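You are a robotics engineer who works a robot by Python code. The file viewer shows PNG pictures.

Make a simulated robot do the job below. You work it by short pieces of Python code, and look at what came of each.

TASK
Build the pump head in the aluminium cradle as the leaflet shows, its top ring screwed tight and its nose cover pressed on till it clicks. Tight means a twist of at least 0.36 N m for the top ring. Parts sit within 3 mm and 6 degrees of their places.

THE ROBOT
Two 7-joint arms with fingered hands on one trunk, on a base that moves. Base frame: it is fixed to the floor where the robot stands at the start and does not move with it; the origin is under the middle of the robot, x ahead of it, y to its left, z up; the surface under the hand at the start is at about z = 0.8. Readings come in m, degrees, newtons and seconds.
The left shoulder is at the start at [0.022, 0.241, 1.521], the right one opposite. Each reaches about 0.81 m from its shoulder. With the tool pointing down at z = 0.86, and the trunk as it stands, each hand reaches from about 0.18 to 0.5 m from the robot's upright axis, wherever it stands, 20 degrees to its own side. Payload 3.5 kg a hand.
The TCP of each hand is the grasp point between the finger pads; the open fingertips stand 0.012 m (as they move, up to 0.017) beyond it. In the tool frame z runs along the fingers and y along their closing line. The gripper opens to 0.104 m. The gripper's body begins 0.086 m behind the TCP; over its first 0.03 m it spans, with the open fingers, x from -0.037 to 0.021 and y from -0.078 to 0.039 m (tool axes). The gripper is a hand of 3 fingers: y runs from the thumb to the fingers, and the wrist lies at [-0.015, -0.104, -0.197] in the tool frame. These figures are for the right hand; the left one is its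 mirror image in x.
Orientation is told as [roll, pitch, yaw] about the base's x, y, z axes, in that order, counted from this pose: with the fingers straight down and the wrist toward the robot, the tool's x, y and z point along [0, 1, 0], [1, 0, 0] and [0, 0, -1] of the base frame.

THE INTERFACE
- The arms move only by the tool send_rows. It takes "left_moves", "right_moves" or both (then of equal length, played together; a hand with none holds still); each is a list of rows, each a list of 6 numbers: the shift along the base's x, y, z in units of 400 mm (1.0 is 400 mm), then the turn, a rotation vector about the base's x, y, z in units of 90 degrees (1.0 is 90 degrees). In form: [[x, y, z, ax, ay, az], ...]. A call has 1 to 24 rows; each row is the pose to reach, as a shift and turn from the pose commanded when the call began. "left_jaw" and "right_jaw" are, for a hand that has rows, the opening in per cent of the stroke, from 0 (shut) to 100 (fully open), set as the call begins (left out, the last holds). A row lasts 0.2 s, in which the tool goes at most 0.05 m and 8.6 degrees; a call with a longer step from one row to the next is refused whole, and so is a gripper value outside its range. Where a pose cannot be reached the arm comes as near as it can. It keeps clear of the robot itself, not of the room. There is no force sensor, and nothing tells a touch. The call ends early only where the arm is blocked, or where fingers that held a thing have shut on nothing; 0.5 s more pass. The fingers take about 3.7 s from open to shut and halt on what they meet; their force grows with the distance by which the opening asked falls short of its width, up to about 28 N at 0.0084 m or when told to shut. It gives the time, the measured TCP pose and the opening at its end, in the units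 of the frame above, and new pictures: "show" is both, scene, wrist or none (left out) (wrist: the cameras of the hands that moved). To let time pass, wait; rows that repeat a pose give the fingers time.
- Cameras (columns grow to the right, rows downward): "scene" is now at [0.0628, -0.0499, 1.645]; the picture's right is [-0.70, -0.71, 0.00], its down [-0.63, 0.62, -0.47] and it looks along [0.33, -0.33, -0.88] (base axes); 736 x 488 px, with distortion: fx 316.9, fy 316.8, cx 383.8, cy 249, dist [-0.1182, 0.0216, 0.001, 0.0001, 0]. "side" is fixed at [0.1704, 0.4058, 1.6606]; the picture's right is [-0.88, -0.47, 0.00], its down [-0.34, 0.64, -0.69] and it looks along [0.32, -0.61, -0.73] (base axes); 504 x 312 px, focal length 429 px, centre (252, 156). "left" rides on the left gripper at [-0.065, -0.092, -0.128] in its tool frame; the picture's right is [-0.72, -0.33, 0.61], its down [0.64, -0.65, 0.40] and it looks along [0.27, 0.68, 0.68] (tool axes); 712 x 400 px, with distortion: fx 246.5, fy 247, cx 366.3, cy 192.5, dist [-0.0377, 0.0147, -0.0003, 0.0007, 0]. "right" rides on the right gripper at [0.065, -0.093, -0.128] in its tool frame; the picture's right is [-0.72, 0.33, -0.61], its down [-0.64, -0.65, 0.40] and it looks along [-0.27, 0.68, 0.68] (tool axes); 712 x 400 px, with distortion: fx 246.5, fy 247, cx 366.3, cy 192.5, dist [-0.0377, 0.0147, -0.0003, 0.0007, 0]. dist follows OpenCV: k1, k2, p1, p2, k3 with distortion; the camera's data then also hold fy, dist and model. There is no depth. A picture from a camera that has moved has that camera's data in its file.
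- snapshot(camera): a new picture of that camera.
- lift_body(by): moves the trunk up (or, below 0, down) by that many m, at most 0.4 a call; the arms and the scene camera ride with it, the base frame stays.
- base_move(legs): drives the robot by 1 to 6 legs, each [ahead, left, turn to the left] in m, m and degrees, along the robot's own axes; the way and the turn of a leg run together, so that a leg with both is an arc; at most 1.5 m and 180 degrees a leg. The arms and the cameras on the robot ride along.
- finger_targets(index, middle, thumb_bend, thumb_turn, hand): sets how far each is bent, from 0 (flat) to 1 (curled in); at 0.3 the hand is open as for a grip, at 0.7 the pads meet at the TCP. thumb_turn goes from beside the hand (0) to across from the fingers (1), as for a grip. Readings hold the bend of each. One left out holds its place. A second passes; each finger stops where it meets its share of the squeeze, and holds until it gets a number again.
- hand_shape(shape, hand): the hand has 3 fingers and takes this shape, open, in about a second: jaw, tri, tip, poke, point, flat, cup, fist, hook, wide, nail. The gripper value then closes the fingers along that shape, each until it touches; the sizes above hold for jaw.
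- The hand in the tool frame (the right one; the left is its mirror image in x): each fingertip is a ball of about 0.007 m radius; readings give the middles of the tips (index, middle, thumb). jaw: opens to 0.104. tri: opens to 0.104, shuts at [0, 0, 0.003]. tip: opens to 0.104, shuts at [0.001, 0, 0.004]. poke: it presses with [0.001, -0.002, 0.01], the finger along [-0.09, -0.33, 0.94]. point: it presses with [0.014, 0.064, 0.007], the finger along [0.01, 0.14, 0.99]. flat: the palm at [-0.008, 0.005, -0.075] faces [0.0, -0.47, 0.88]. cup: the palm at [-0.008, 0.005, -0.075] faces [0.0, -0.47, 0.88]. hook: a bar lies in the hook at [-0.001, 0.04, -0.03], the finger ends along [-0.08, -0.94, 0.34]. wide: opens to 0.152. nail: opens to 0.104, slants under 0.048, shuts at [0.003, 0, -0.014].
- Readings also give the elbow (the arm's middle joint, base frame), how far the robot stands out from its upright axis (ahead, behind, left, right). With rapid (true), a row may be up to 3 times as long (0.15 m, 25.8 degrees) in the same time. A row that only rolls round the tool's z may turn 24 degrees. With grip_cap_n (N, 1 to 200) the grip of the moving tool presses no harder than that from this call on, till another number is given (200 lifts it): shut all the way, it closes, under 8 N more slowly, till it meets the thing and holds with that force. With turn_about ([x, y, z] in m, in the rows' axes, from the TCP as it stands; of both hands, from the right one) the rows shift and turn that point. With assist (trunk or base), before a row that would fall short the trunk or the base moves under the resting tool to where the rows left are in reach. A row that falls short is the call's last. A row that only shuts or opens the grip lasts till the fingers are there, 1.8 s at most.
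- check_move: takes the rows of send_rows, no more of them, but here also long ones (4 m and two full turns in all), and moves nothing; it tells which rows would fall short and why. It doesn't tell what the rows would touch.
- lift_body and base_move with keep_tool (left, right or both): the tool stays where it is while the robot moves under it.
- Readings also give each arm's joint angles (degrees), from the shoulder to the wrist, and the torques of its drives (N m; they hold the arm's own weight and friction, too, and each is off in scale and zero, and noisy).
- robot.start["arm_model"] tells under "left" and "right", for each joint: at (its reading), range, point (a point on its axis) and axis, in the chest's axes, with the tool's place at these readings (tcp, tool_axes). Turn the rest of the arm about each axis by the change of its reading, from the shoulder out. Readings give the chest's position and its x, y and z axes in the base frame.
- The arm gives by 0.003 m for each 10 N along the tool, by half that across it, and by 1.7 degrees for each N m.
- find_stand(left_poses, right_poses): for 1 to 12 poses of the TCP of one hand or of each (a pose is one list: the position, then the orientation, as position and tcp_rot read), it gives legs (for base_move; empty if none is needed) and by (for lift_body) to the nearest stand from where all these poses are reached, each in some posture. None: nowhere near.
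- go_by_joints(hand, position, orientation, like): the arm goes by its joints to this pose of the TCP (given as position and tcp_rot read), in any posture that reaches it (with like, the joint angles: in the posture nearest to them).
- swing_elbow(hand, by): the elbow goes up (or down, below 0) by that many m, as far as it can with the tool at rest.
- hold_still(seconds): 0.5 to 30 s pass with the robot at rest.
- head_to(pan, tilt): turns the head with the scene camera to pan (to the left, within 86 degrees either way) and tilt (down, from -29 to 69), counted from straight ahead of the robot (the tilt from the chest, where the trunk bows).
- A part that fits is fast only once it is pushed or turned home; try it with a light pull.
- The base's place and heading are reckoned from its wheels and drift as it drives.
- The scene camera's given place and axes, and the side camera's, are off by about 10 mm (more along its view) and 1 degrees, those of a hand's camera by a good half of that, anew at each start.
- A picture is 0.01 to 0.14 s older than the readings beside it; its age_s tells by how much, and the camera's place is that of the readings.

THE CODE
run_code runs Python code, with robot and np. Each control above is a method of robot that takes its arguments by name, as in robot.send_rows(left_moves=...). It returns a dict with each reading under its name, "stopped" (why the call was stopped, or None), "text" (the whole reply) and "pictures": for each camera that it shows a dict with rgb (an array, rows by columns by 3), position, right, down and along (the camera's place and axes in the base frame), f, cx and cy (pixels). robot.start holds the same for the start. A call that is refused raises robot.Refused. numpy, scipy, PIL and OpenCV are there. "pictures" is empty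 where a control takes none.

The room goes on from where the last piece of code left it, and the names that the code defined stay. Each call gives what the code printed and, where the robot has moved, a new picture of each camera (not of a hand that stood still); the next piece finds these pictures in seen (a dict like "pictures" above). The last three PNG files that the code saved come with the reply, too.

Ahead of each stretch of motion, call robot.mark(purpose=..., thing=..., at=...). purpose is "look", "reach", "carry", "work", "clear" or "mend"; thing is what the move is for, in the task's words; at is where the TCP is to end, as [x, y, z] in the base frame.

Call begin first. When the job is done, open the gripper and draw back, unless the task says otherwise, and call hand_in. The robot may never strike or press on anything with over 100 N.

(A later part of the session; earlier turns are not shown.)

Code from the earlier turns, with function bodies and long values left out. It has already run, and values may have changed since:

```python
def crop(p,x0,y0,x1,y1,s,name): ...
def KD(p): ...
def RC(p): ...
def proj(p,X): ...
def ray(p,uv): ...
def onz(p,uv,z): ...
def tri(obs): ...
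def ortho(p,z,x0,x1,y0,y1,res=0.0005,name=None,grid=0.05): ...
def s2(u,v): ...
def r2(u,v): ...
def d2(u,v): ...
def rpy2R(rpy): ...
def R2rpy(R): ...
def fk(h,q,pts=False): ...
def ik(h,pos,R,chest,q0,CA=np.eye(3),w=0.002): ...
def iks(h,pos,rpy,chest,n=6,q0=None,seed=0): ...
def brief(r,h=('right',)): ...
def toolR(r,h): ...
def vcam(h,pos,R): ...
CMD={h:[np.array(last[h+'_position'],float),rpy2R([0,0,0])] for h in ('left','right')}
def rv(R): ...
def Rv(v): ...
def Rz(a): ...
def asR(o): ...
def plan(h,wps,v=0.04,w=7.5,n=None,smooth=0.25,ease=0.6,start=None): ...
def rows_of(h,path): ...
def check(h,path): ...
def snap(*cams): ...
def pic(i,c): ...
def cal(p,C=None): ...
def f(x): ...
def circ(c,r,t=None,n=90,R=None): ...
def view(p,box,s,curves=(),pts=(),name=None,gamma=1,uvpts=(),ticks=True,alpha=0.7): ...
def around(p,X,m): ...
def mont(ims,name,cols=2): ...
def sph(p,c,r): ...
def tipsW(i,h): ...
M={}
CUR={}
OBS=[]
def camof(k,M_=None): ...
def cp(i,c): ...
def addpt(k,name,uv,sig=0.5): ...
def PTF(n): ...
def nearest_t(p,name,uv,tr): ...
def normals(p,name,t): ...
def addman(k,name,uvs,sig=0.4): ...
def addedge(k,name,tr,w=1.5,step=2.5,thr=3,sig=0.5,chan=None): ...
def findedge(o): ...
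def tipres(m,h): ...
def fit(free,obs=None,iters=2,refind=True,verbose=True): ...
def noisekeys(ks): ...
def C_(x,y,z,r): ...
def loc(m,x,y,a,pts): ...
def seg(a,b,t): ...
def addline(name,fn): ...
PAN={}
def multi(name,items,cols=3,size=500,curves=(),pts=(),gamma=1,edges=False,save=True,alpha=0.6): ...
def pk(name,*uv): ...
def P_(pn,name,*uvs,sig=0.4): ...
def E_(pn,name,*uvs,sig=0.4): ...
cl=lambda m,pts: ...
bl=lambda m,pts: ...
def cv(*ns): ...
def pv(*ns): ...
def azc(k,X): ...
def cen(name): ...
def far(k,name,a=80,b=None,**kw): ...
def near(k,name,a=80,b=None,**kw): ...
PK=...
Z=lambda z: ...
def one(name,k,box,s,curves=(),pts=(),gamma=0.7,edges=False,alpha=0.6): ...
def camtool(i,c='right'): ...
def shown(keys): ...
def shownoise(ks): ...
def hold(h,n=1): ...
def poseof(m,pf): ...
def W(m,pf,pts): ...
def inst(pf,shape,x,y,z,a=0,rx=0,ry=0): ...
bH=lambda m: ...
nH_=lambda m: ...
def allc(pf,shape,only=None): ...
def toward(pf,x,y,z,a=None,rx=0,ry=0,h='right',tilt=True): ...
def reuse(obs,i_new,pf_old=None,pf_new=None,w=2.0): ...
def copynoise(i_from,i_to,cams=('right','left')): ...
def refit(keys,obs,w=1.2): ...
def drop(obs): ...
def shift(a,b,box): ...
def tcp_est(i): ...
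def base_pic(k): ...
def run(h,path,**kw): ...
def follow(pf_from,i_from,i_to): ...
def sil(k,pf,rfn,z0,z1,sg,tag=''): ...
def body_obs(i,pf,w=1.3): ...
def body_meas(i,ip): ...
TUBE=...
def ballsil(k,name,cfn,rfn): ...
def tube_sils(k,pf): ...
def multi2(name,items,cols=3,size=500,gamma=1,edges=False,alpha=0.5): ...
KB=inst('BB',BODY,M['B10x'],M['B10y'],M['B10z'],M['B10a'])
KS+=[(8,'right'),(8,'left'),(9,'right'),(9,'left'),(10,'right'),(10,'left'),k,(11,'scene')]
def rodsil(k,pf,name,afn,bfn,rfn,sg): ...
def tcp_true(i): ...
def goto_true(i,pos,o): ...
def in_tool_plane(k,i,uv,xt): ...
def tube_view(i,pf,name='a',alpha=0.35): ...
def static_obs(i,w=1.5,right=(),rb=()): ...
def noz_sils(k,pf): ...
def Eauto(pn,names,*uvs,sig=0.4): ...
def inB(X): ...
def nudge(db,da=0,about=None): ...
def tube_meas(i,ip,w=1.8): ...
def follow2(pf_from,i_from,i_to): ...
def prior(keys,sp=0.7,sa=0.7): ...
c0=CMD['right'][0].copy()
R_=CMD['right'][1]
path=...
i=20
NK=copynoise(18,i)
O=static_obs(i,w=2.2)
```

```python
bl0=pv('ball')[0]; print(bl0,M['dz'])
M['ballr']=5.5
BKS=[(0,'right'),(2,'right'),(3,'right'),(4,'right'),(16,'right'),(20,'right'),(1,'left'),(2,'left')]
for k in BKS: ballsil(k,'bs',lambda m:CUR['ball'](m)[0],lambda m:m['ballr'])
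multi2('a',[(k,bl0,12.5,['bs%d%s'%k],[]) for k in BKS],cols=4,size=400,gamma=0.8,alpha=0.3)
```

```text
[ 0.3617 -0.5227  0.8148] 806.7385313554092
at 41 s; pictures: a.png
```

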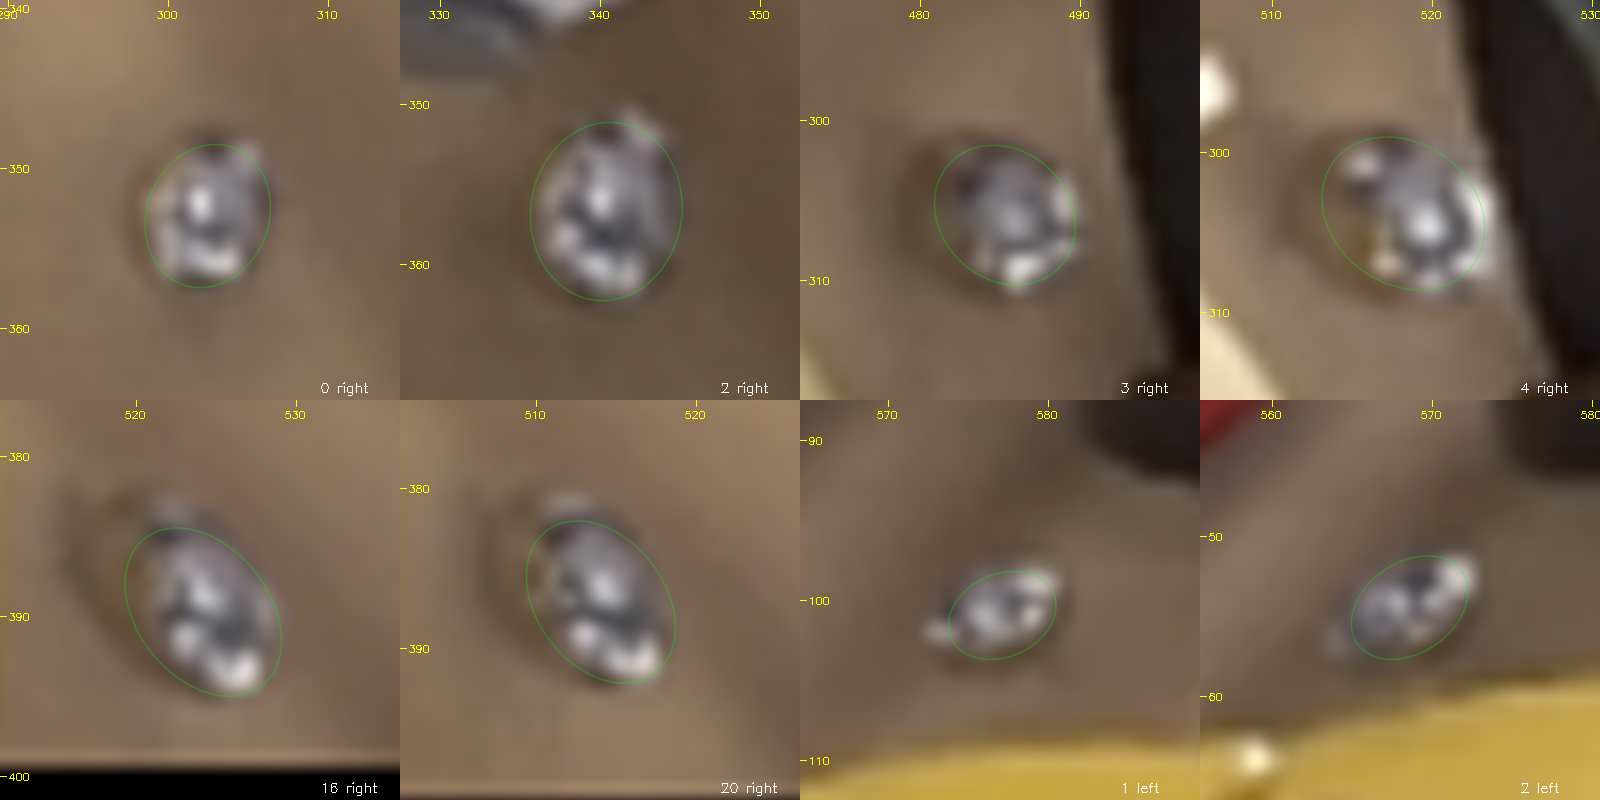

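```python
def totool(i,X):
    t,R=tcp_true(i); return (np.atleast_2d(X)-t)@R*1000
PAN['t']=([((16,'right'),260,165,4),((16,'left'),460,75,7)],2,840)
for nm,a,b in(('iPIP',(547,55),(891,288)),('iDIP',(452,155),(985,388)),('tIP',(412,370),(1258,290))):
    (k1,u1),(k2,u2)=pk('t',a),pk('t',b); X,e=tri([(camof(k1),u1[0]),(camof(k2),u2[0])]); print(nm,totool(16,X).round(1),e)
def handpts(op=0):
    ch=[[(6,10.8+op,4,7.5),(7.5,20+op*.85,-7.5,8),(10,29+op*.6,-30.5,9.5),(13,24,-72,10)],
        [(-11,10.1+op,4,7.5),(-11.3,22+op*.85,-5.5,8),(-12,34.5+op*.6,-28.5,9.5),(-12,27,-72,10)],
        [(0,-14.1-op,2.5,8.5),(0,-25-op*.8,-17,10.5),(0,-39-op*.5,-44,14),(0,-30,-80,22)]]
    return np.concatenate([seg(c[j],c[j+1],np.linspace(0,1,7)) for c in ch for j in range(3)])
def cyl_d(Pn,cx,cy,r0,r1,z1):
    rad=np.hypot(Pn[:,0]-cx,Pn[:,1]-cy); dr=np.maximum(r0-rad,rad-r1); dz=Pn[:,2]-z1
    return np.where((dr>0)&(dz>0),np.hypot(dr,dz),np.maximum(dr,dz))
def clear_body(Pn,r):
    D=dict(wall=cyl_d(Pn,0,0,45.9,49.8,43),head=cyl_d(Pn,0,0,-9,9.2,17.7),cring=cyl_d(Pn,0,0,-9,13,6.5),seat=cyl_d(Pn,-26,0,8.2,10.5,8),floor=Pn[:,2]-3,
       posts=np.min([cyl_d(Pn,sx*29.5,sy*28.5,-5,4.2,18) for sx in(1,-1) for sy in(1,-1)],0))
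    return {k:round(float((v-r).min()),1) for k,v in D.items()}
t,R=tcp_true(19); H=handpts(); print('tube pose',clear_body(inB(H[:,:3]/1000@R.T+t),H[:,3]))
ballT=np.array([-2,-0.5,3.5]); res=[]
for yaw in(-50,-36,-22.5,-10,5,20):
  for th in(15,20,25,30,35):
    for ph in(-15,-10,-5,0,5,10,15):
        R=asR(yaw)@Rv(np.radians([ph,th,0])); 
        for zb in np.arange(12,34,1.0):
            bw=W(M,'BB',[[-26,0,zb]])[0]; ok=True
            for op in(0,3.5):
                H=handpts(op); c=clear_body(inB((H[:,:3]-ballT)/1000@R.T+bw),H[:,3])
                if c['wall']<2.5 or min(c.values())<1: ok=False
            if ok: res.append((zb,yaw,th,ph,c)); break
res.sort(key=lambda a:(a[0],-a[4]['wall']))
for a in res[:14]: print(a)
H=handpts(); t,R=tcp_true(19); Hw=H[:,:3]/1000@R.T+t
multi2('a',[(k,X,mg,[sph(camof(k),c,r/1000) for c,r in zip(Hw[::3],H[::3,3])],[]) for k,X,mg in[((19,'right'),(400,230),105),((19,'left'),(510,125),60)]],cols=2,size=840,gamma=0.7,alpha=0.3)
```

```text
iPIP [[ 16.6  26.8 -32.5]] [np.float64(0.1), np.float64(0.1)]
iDIP [[13.2 20.  -8.1]] [np.float64(0.4), np.float64(0.4)]
tIP [[  8.4 -24.8 -15.5]] [np.float64(0.1), np.float64(0.1)]
tube pose {'wall': 1.2, 'head': -3.9, 'cring': 0.7, 'seat': 4.8, 'floor': 4.2, 'posts': 10.9}
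(np.float64(32.0), -22.5, 35, -5, {'wall': 2.8, 'head': 9.8, 'cring': 16.0, 'seat': 12.9, 'floor': 17.1, 'posts': 7.8})
(np.float64(32.0), -36, 35, 5, {'wall': 2.5, 'head': 5.8, 'cring': 12.6, 'seat': 10.4, 'floor': 14.8, 'posts': 10.6})
(np.float64(33.0), -36, 30, 10, {'wall': 2.6, 'head': 5.8, 'cring': 12.9, 'seat': 10.8, 'floor': 15.3, 'posts': 10.5})
(np.float64(33.0), -22.5, 30, -5, {'wall': 2.5, 'head': 10.6, 'cring': 17.4, 'seat': 14.5, 'floor': 18.7, 'posts': 8.6})
at 41 s; pictures: a.png
```

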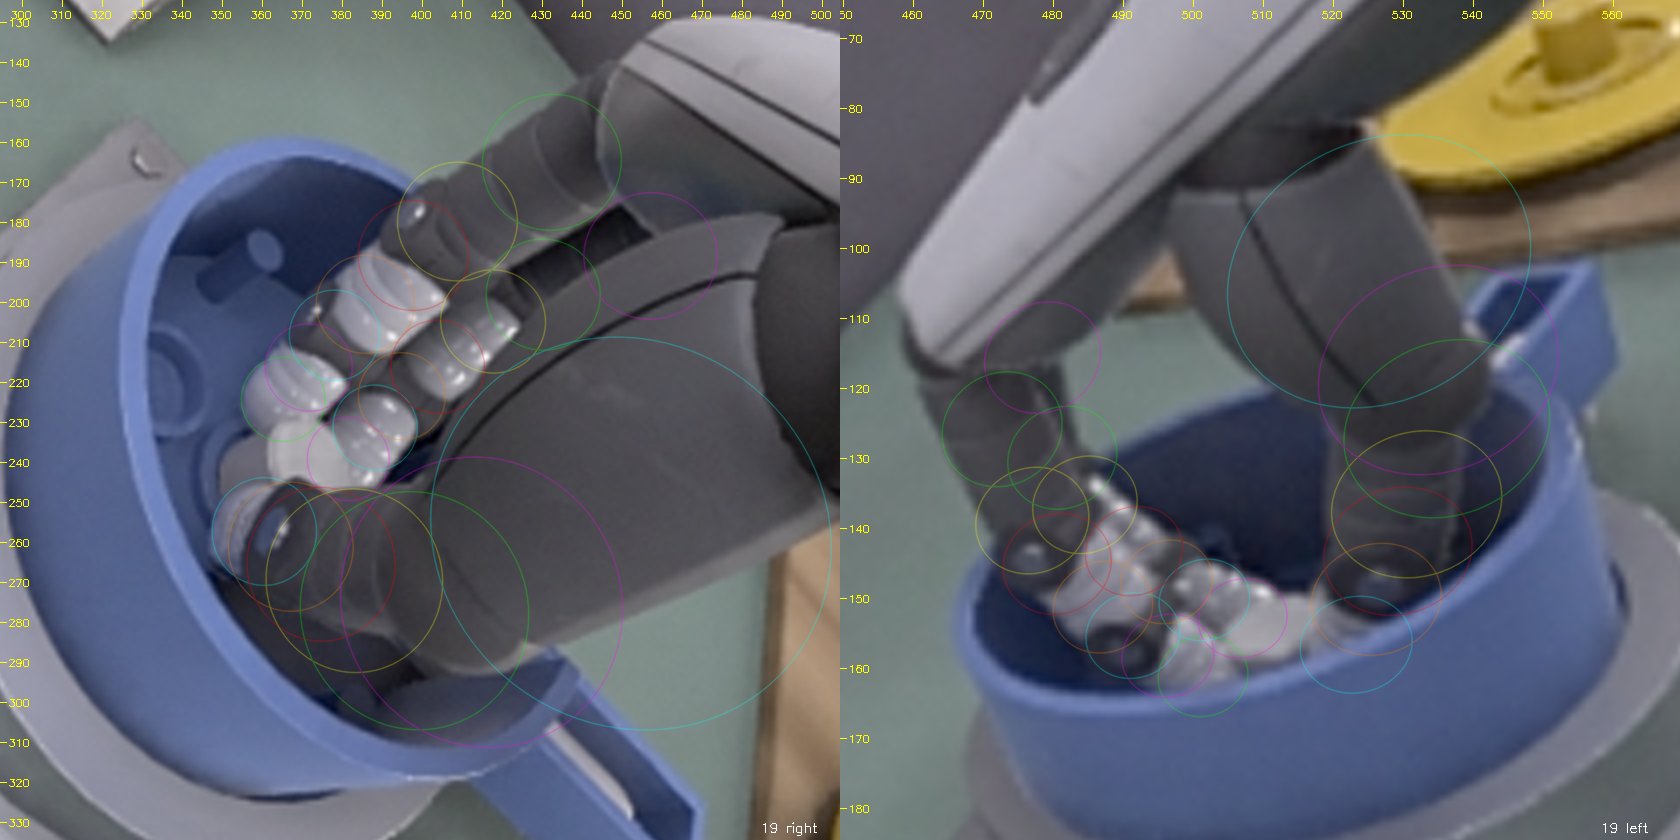

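```python
def handpts(op=0):
    ch=[[(6,10.8+op,4,7.5),(7,20+op*.85,-8,7.5),(9.5,27+op*.6,-32.5,9),(13,21,-70,10)],
        [(-11,10.1+op,4,7.5),(-11.3,21.5+op*.85,-6,7.5),(-12,33+op*.6,-29,9.5),(-12,25,-70,10)],
        [(0,-14.1-op,2.5,8.3),(0,-24.8-op*.8,-15.5,9),(0,-28.5-op*.5,-43,11),(0,-24,-75,18)]]
    return np.concatenate([seg(c[j],c[j+1],np.linspace(0,1,7)) for c in ch for j in range(3)])
res=[]
for yaw in(-50,-36,-22.5,-10,5,20):
  for th in(15,20,25,30,35):
    for ph in(-20,-15,-10,-5,0,5,10,15,20):
        R=asR(yaw)@Rv(np.radians([ph,th,0])); 
        for zb in np.arange(12,30,1.0):
            bw=W(M,'BB',[[-26,0,zb]])[0]; ok=True
            for op in(0,3):
                H=handpts(op); c=clear_body(inB((H[:,:3]-ballT)/1000@R.T+bw),H[:,3])
                if c['wall']<1 or min(c.values())<0.5: ok=False
            if ok: res.append((float(zb),yaw,th,ph,c)); break
res.sort(key=lambda a:(a[0],-a[4]['wall']))
for a in res[:16]: print(a)
H=handpts(); t,R=tcp_true(19); Hw=H[:,:3]/1000@R.T+t
multi2('a',[(k,X,mg,[sph(camof(k),c,r/1000) for c,r in zip(Hw[::3],H[::3,3])],[]) for k,X,mg in[((19,'right'),(400,230),105),((19,'left'),(510,125),60)]],cols=2,size=840,gamma=0.7,alpha=0.3)
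```

```text
(20.0, -10, 35, -10, {'wall': 1.1, 'head': 9.6, 'cring': 9.3, 'seat': 2.8, 'floor': 6.2, 'posts': 0.5})
(21.0, -22.5, 25, 0, {'wall': 1.1, 'head': 5.9, 'cring': 6.5, 'seat': 2.7, 'floor': 6.2, 'posts': 0.9})
(21.0, -22.5, 30, 0, {'wall': 1.1, 'head': 6.2, 'cring': 6.3, 'seat': 2.0, 'floor': 5.6, 'posts': 1.0})
(21.0, -10, 30, -10, {'wall': 1.0, 'head': 9.3, 'cring': 10.1, 'seat': 4.3, 'floor': 7.9, 'posts': 0.7})
(22.0, -22.5, 35, -5, {'wall': 3.0, 'head': 6.4, 'cring': 7.5, 'seat': 3.4, 'floor': 7.0, 'posts': 0.8})
(22.0, -22.5, 30, -5, {'wall': 2.6, 'head': 6.1, 'cring': 7.8, 'seat': 4.0, 'floor': 7.7, 'posts': 0.7})
(22.0, -36, 25, 10, {'wall': 2.4, 'head': 2.4, 'cring': 3.4, 'seat': 1.2, 'floor': 5.0, 'posts': 1.8})
(22.0, -22.5, 25, -5, {'wall': 2.1, 'head': 5.8, 'cring': 8.1, 'seat': 4.7, 'floor': 8.4, 'posts': 0.6})
(22.0, -36, 30, 5, {'wall': 1.5, 'head': 2.7, 'cring': 3.9, 'seat': 1.7, 'floor': 5.4, 'posts': 2.9})
(22.0, -22.5, 20, -5, {'wall': 1.1, 'head': 5.7, 'cring': 8.5, 'seat': 5.4, 'floor': 9.1, 'posts': 0.5})
(22.0, -22.5, 35, 0, {'wall': 1.1, 'head': 6.6, 'cring': 6.8, 'seat': 2.2, 'floor': 5.9, 'posts': 1.6})
(22.0, -36, 20, 10, {'wall': 1.0, 'head': 2.0, 'cring': 3.7, 'seat': 1.9, 'floor': 5.7, 'posts': 1.3})
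(23.0, -36, 30, 10, {'wall': 2.7, 'head': 2.9, 'cring': 3.9, 'seat': 1.4, 'floor': 5.3, 'posts': 2.9})
(23.0, -36, 35, 5, {'wall': 2.2, 'head': 3.1, 'cring': 4.5, 'seat': 1.9, 'floor': 5.8, 'posts': 3.6})
(23.0, -10, 35, -15, {'wall': 2.0, 'head': 9.7, 'cring': 11.9, 'seat': 6.0, 'floor': 9.6, 'posts': 0.8})
(23.0, -10, 30, -15, {'wall': 1.5, 'head': 9.5, 'cring': 12.2, 'seat': 5.8, 'floor': 9.4, 'posts': 0.7})
at 41 s; pictures: a.png
```

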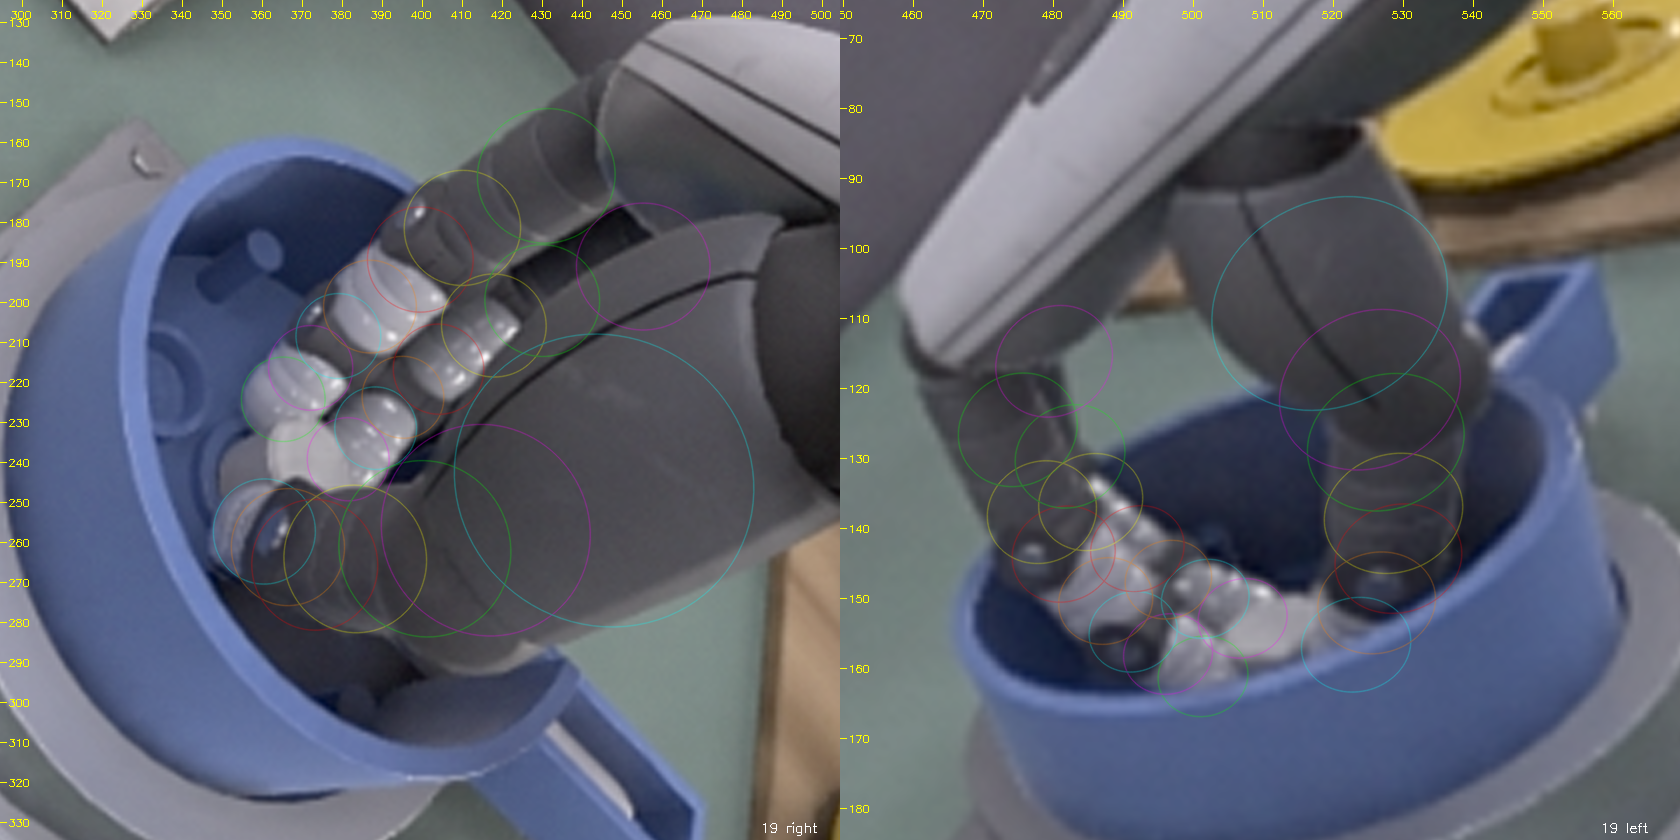

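```python
M['ballr']=7; M['ball_z']=M['dz']+7
Rg=asR(-40); g=np.array([M['ball_x'],M['ball_y'],819.7])/1000+Rg@[0.0018,0.0005,0]
c0=CMD['right'][0].copy()
path=plan('right',[(g*[1,1,0]*0.85+c0*[1,1,0]*0.15+Z(0.885),-38),(g+Z(0.025),-40,0.025)],v=0.045)
txt=robot.check_move(right_moves=rows_of('right',path+[(g,Rg)]))['text']; print(len(path),txt)
if 'every row' in txt:
    robot.mark(purpose='reach',thing='steel ball',at=list(g))
    run('right',path,jaw=19,tag='above ball'); snap('left')
    i=21; k=(i,'right'); ballsil(k,'bs',lambda m:CUR['ball'](m)[0],lambda m:m['ballr'])
    one('a',k,(130,120,480,400),4,cv('bs21right','ydisc','ypost','gtop','gco','wout','win','rfl','rtop','stop'),pv('ytl','ytr','C','s2'),gamma=0.7,alpha=0.35)
```

```text
10 every row is in reach
right fingertips at the last pose, as now bent (base frame): [[0.381, -0.528, 0.816], [0.37, -0.541, 0.816], [0.35, -0.51, 0.817]]
LOG 21 above ball rows 10 cmd [ 0.3632 -0.5217  0.8447] [  0.   0. -40.] err mm [-0.7 -1.   1.1]
t=43.8 stopped=None
 right pos [0.3625, -0.5227, 0.8458] rot [0.1, 0.1, -39.9] w 0.0277 q [6.5, 92.1, -43.8, 112.7, 22.6, -46.4, 102.7]
   tips [[0.0061, 0.0216, 0.0038], [-0.0111, 0.0217, 0.004], [0.0005, -0.0222, 0.0029]] bend [0.59, 0.59, 0.59, 1.0]
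   tq [2.75, 14.94, 5.14, 0.64, -0.59, -0.02, -0.15]
 chest [0.0358, 0.0015, 1.2398] base [-0.0013, 0.0015, -0.1]
at 44 s; pictures: scene, right, side, a.png
```

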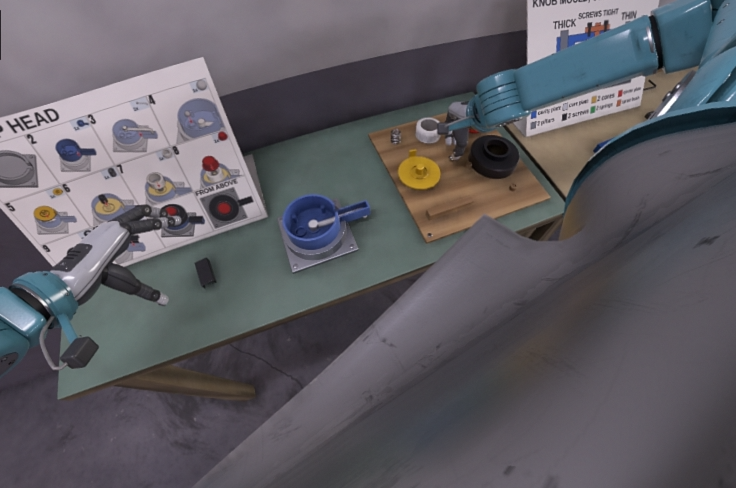

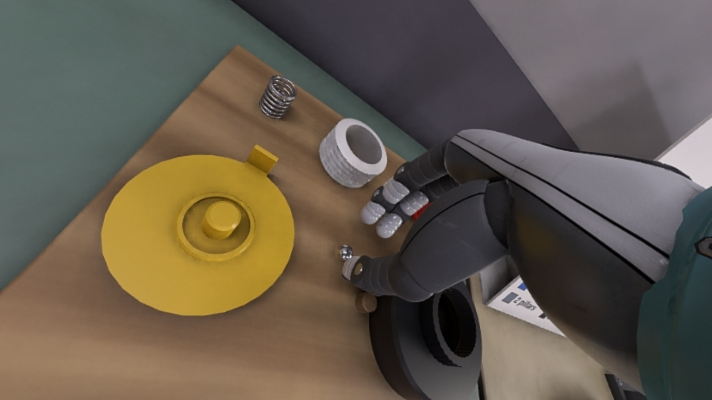

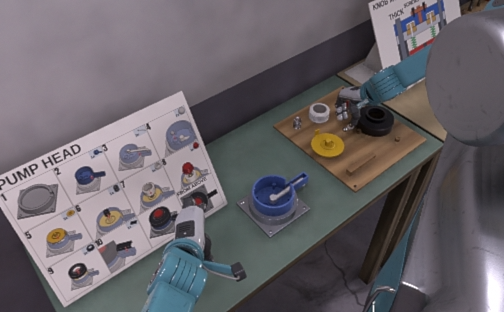

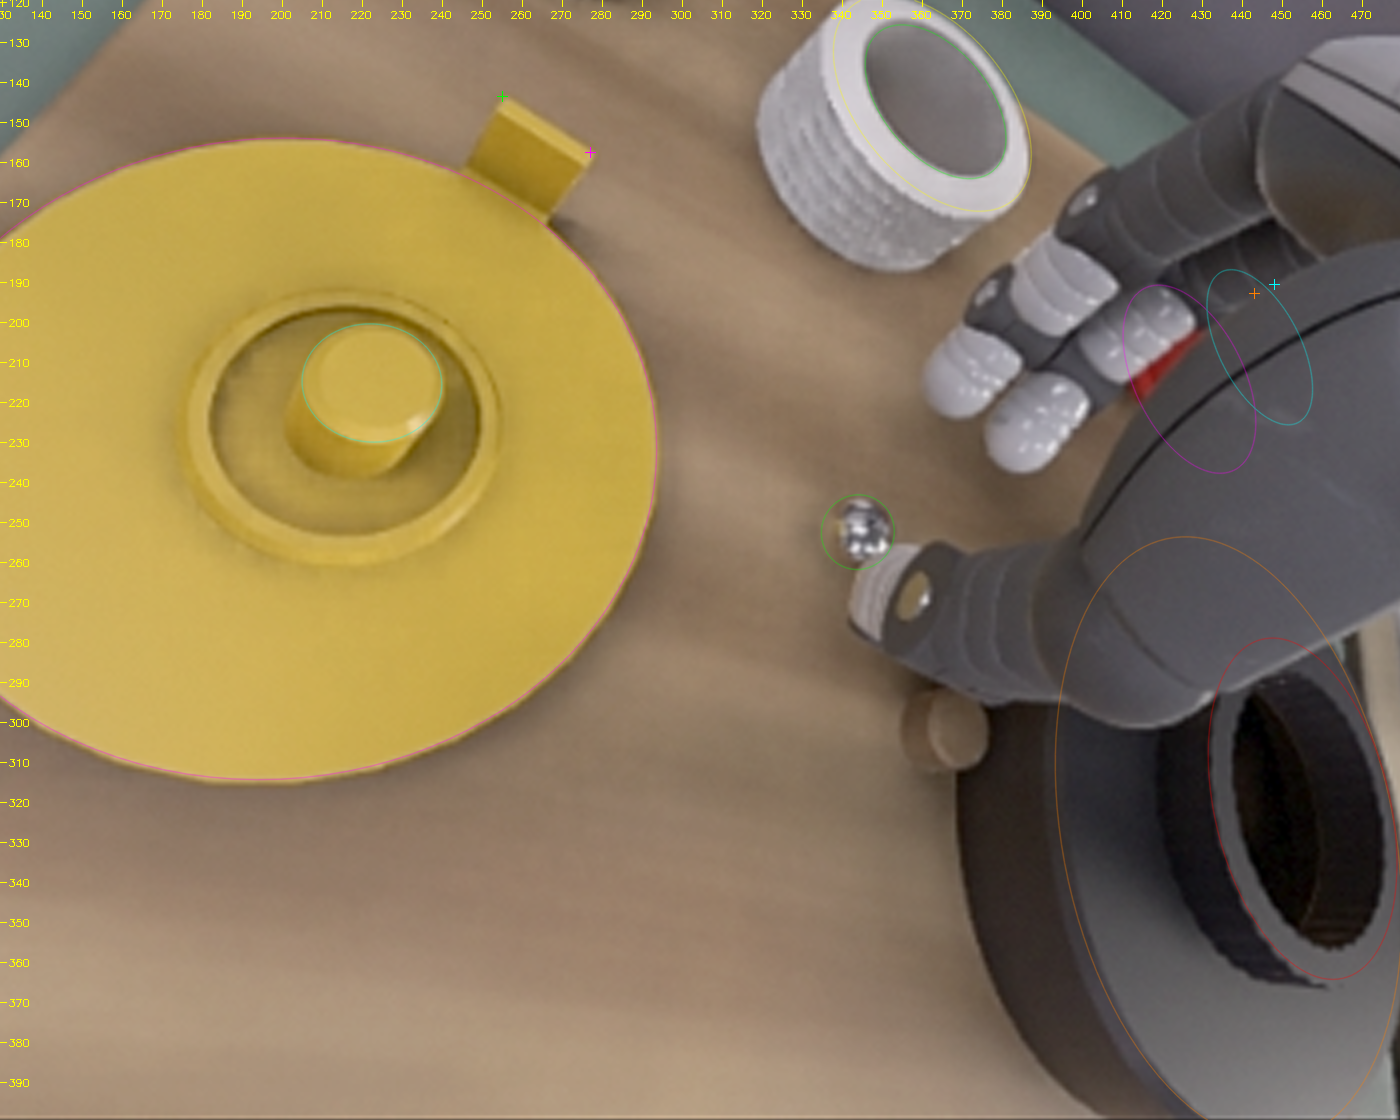

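```python
i=21; k=(i,'right'); n0=len(OBS); M['ballr']=6
addedge(k,'ydisc',(-20,320),w=1.5,step=8); addedge(k,'win',(0,360),w=1.5,step=4); far(k,'wout',85,w=1.8)
E_('a','wout',(820,50),(860,165),(960,221)); E_('a','wbot',(756,120),(800,222),(890,270))
E_('a','ypost',(302,385),(370,322),(443,385),(380,441)); E_('a','ywell',(208,425),(340,306),(481,420),(350,536))
CUR['ywo']=C_('yx','yy','ywz','ywo'); M['ywo']=18; E_('a','ywo',(188,425),(340,290),(501,420),(350,556))
CUR['ypb']=C_('yx','yy','ypbz','ypr'); M['ypbz']=820; E_('a','ypb',(285,430),(350,479),(400,466))
P_('a','ytl',(506,97)); P_('a','ytr',(591,155)); addpt(k,'A',(238.5,44.5),0.7)
E_('a','gbot',(956,810),(980,960),(1060,1095)); E_('a','gtop',(1048,780),(1075,930),(1180,1105)); E_('a','gco',(1208,750),(1250,910),(1335,985)); E_('a','gci',(1231,760),(1270,890),(1335,948),(1384,850),(1350,730))
KS+=[(16,'right'),(16,'left'),k]
fit(noisekeys([k]),OBS[n0:],verbose=False)
multi2('b',[(k,pv('ball')[0],16,['bs21right'],[]),(k,(278,97),32,['stop','sbot'],[]),(k,(262,160),25,['ydisc'],['ytl','ytr'])],size=560,gamma=0.7,alpha=0.3)
shownoise([k])
```

```text
(21, 'right') [-0.46 -0.14 -0.22  0.   -0.13 -0.1 ]
at 44 s; pictures: b.png
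```

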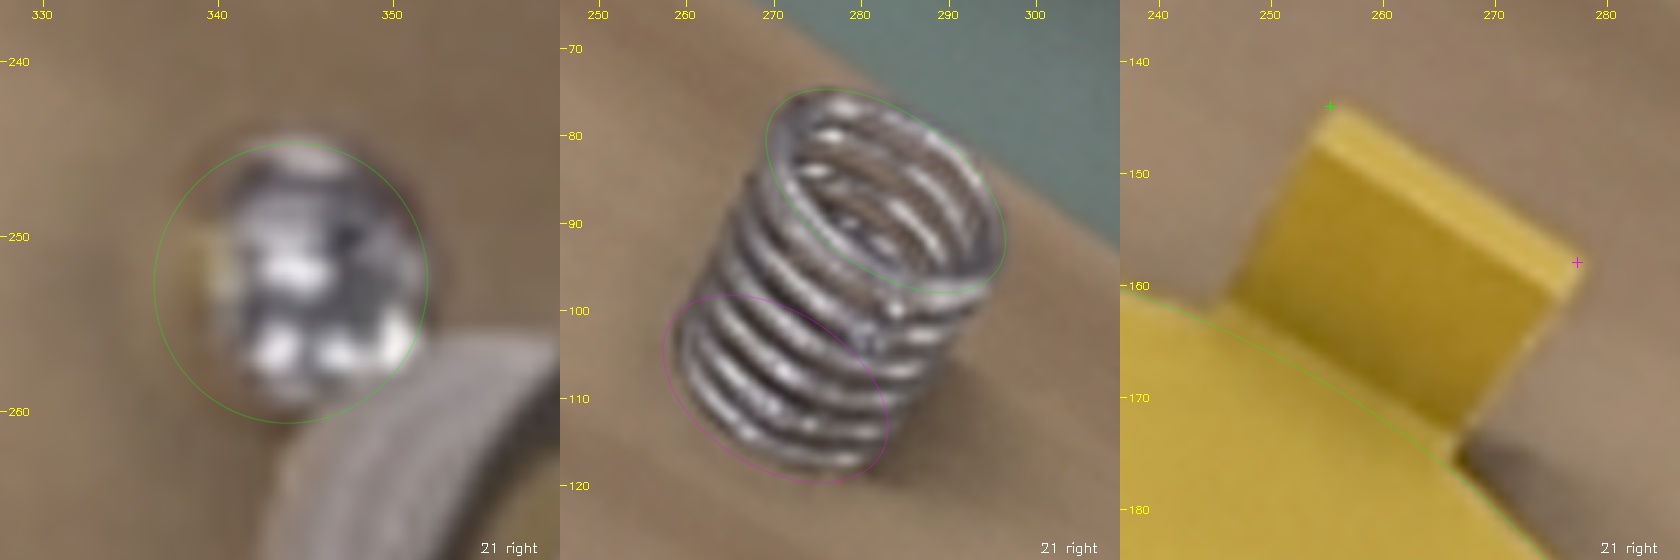

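```python
E_('b','stop',(768,150),(830,90),(950,140),(1003,250),(950,302),(830,245)); E_('b','sbot',(673,350),(740,445),(830,475))
addpt(k,'ball',pk('b',(286,277))[1][0],0.4)
fit(PK+['ywo','ypbz','ball_x','ball_y','A_x','A_y']+noisekeys([k]),[o for o in OBS if o['name'][0] not in 'BTcbn' or o['name']=='ball'],verbose=False); shown(PK+['ywo','ypbz','ball_x','ball_y']); shownoise([k])
g=np.array([M['ball_x'],M['ball_y'],819.3])/1000+Rg@[0.0018,0.0005,0]
tp=goto_true(21,g,-40); print(g,tp[0])
run('right',plan('right',[tp],v=0.011),tag='at ball',show='wrist'); snap('left')
i=22; k=(i,'right'); O=[addedge(k,'ydisc',(-20,320),w=2.5,step=8),addedge(k,'win',(0,360),w=2.5,step=4)]; refit(noisekeys([k]),O); shownoise([k])
print('true',tcp_true(i)[0],'ball in tool',totool(i,pv('ball')[0]))
for kk in(k,(i,'left')): ballsil(kk,'bs',lambda m:CUR['ball'](m)[0],lambda m:7)
multi2('a',[(k,pv('ball')[0],50,['bs22right'],[]),((i,'left'),pv('ball')[0],35,['bs22left'],[])],cols=2,size=700,gamma=0.7,alpha=0.3)
```

```text
yx=381.5 yy=-435.7 yz=820.2 yr=45.2 ypz=836.4 ypr=8.1 ya=-29.1 ytr=47.9 ytz=839.6 ytw=7.5 ywz=823.1 ywr=16.4 hx=292.1 hy=-381.1 hz=839.8 hr=9.2 ta=-113.9 tL=99.4 tcz=828.4 sx=491.1 sy=-477.2 sz=833.9 sr=11.1 dz=807.0 wx=451.2 wy=-546.0 wz=838.6 wri=20.2 wro=26.8 rx=398.0 ry=-650.2 rz=836.2 rr=22.7 rfr=28.9 rfz=812.0 gx=296.7 gy=-591.2 gz=833.5 gr=53.8 gcz=848.5 gcr=29.5 gci=23.7 ywo=19.0 ypbz=820.5 ball_x=361.9 ball_y=-522.7
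(21, 'right') [-0.25 -0.4   0.05  0.03  0.    0.06]
[ 0.3635 -0.5217  0.8193] [ 0.3634 -0.5207  0.8182]
LOG 22 at ball rows 4 cmd [ 0.3634 -0.5207  0.8182] [  0.   0. -40.] err mm [ 1.9 -1.7  2.7]
t=44.8 stopped=None
 right pos [0.3653, -0.5224, 0.8209] rot [0.1, -0.1, -39.8] w 0.0276 q [6.2, 87.0, -44.1, 109.2, 19.3, -46.8, 102.0]
   tips [[0.0061, 0.0216, 0.0038], [-0.0111, 0.0217, 0.004], [0.0005, -0.0222, 0.0029]] bend [0.59, 0.59, 0.59, 1.0]
   tq [2.02, 13.5, 4.14, 1.0, -0.26, 0.04, -0.17]
 chest [0.0354, 0.0018, 1.2399] base [-0.0013, 0.0015, -0.1]
(22, 'right') [-0.66  0.46 -0.27  0.13  0.1   0.04]
true [ 0.3644 -0.5214  0.8201] ball in tool [[-2.638  -0.992   6.3115]]
at 45 s; pictures: scene, right, side, a.png
```

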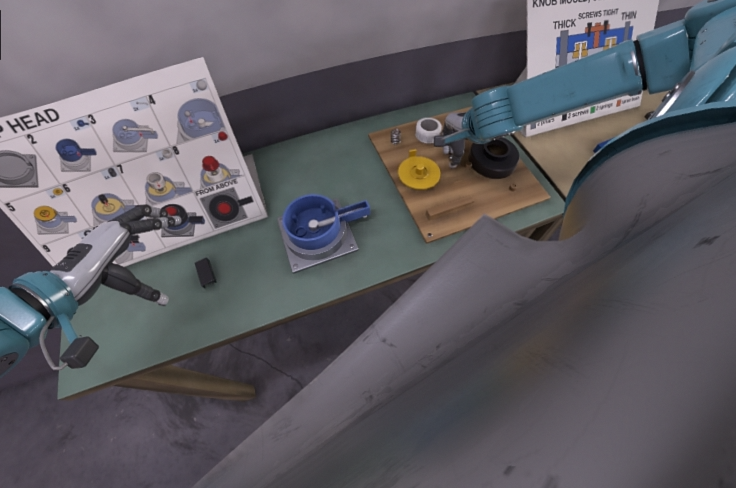

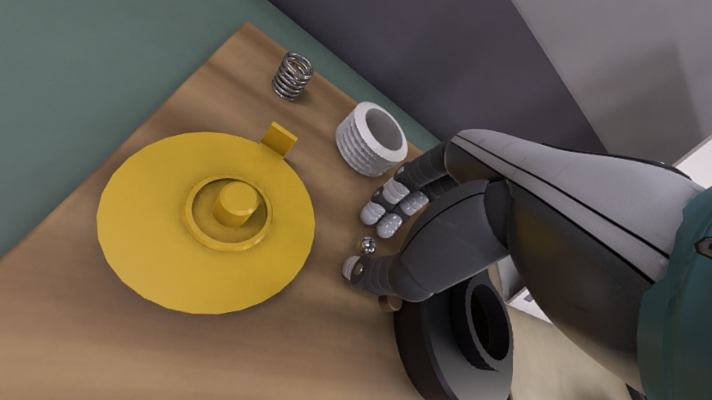

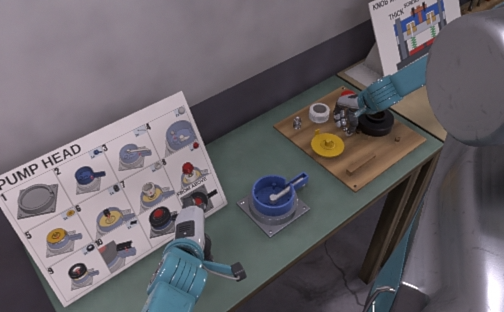

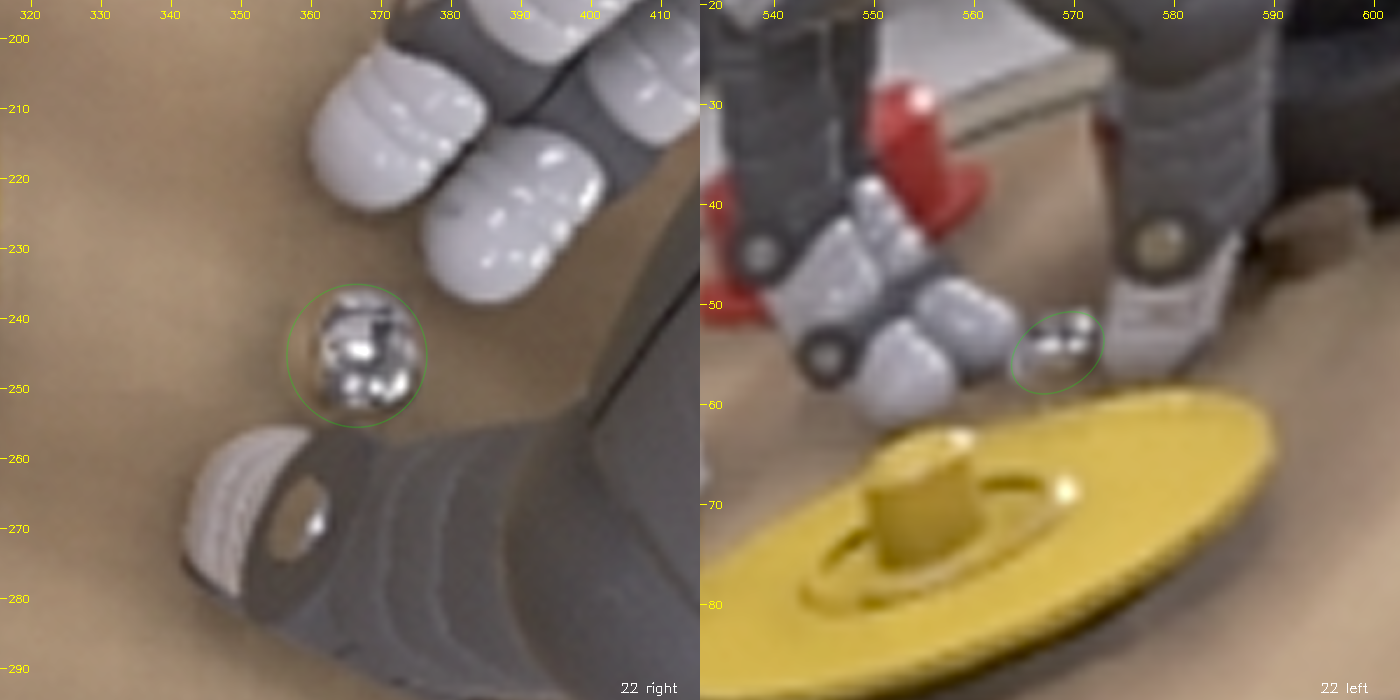

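```python
run('right',hold('right'),jaw=0,grip_cap_n=5,tag='grip ball',show='wrist'); snap('left')
i=23; k=(i,'right')
for kk in(k,(i,'left')): ballsil(kk,'bs',lambda m:CUR['ball'](m)[0],lambda m:7)
multi2('a',[(k,pv('ball')[0],50,['bs23right'],[]),((i,'left'),pv('ball')[0],35,['bs23left'],[])],cols=2,size=700,gamma=0.7,alpha=0.3)
```

```text
LOG 23 grip ball rows 1 cmd [ 0.3634 -0.5207  0.8182] [  0.   0. -40.] err mm [ 2.3 -1.6  2.8]
t=46.5 stopped=None
 right pos [0.3657, -0.5223, 0.821] rot [0.1, -0.1, -39.8] w 0.0046 q [6.2, 87.0, -44.1, 109.2, 19.3, -46.7, 101.9]
   tips [[0.0057, 0.0078, 0.0039], [-0.0112, 0.0077, 0.0042], [0.0003, -0.0122, 0.0032]] bend [0.7, 0.69, 0.67, 1.0]
   tq [2.24, 14.17, 3.68, 1.33, -0.02, -0.09, -0.24]
 chest [0.0356, 0.0018, 1.2398] base [-0.0013, 0.0015, -0.1]
at 47 s; pictures: scene, right, side, a.png
```

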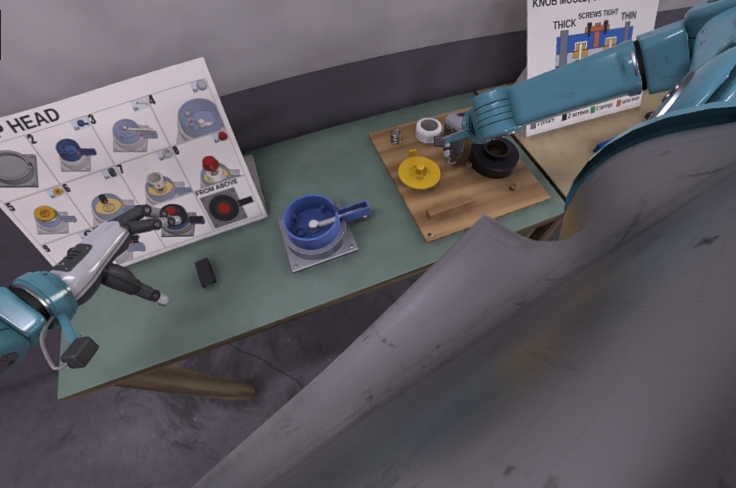

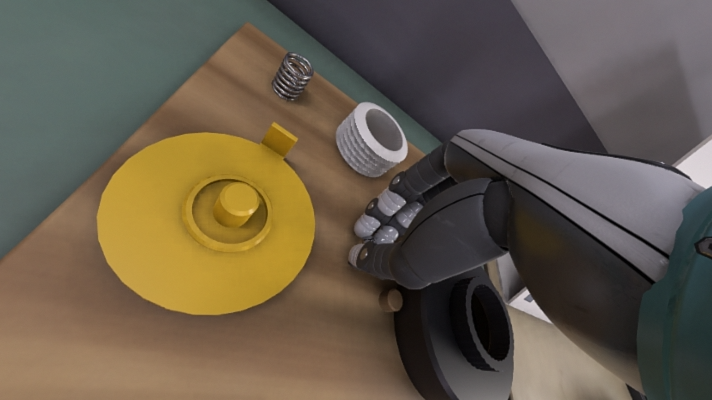

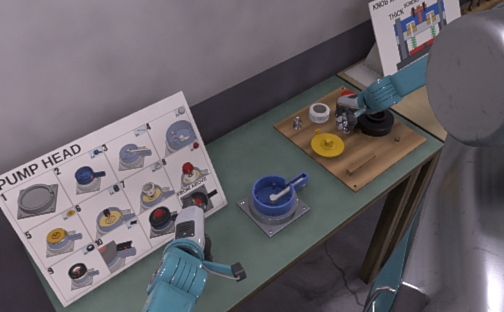

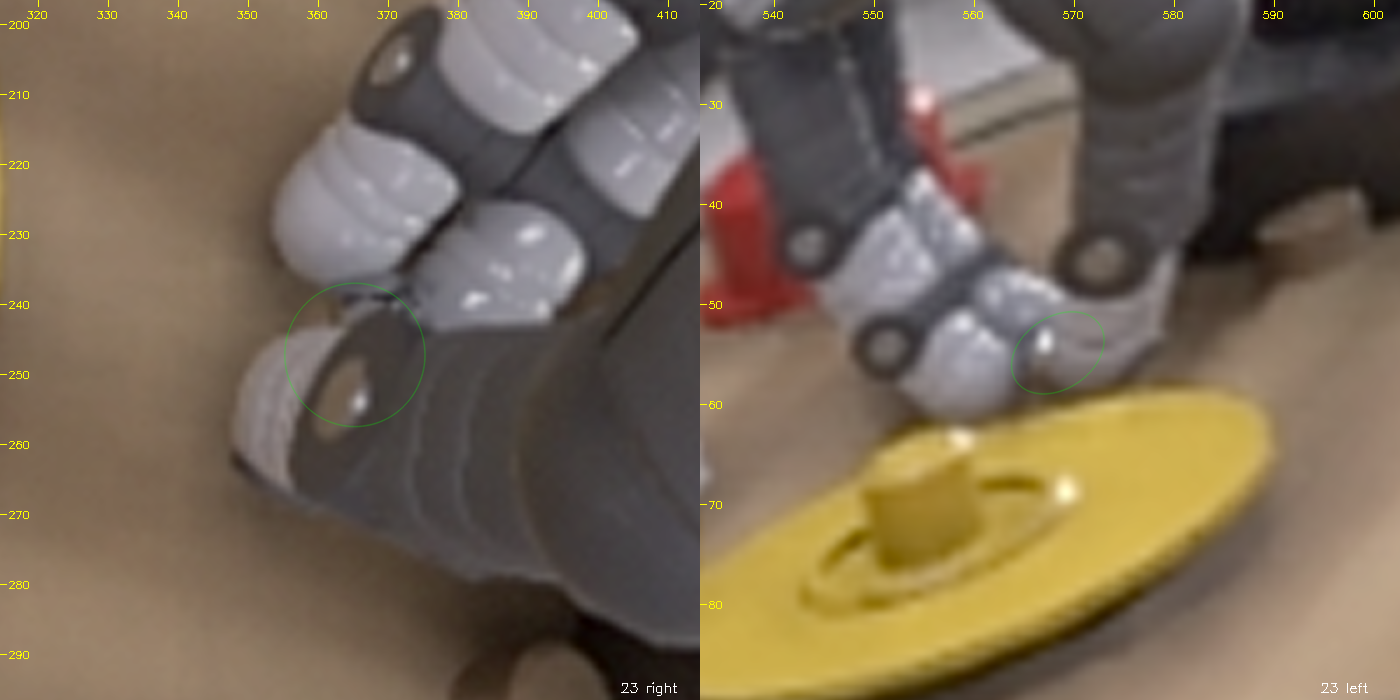

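```python
c0=CMD['right'][0].copy(); R_=CMD['right'][1]
robot.mark(purpose='carry',thing='steel ball',at=list(W(M,'BB',[[-26,0,25]])[0]))
run('right',[(c0+Z(z),R_) for z in(0.005,0.013,0.021,0.030)],tag='lift ball',show='wrist'); snap('left')
i=24; k=(i,'right'); ballT=np.array([-2.3,-1,6.0])
def ballW(i): t,R=tcp_true(i); return t+R@ballT/1000
multi2('a',[(k,ballW(i),50,[sph(camof(k),ballW(i),0.007)],['ball']),((i,'left'),ballW(i),35,[sph(cp(i,'left'),ballW(i),0.007)],['ball'])],cols=2,size=700,gamma=0.7,alpha=0.3)
```

```text
LOG 24 lift ball rows 4 cmd [ 0.3634 -0.5207  0.8482] [  0.   0. -40.] err mm [0.7 0.2 0.1]
t=47.7 stopped=None
 right pos [0.3641, -0.5205, 0.8483] rot [0.0, 0.0, -39.8] w 0.0057 q [6.7, 92.2, -43.4, 113.3, 23.0, -47.2, 102.4]
   tips [[0.0057, 0.0078, 0.0039], [-0.0112, 0.0077, 0.0042], [0.0007, -0.0131, 0.0028]] bend [0.7, 0.69, 0.66, 1.0]
   tq [3.62, 16.18, 5.61, 1.14, -0.4, -0.1, -0.21]
 chest [0.0358, 0.0017, 1.2398] base [-0.0013, 0.0015, -0.1]
at 48 s; pictures: scene, right, side, a.png
```

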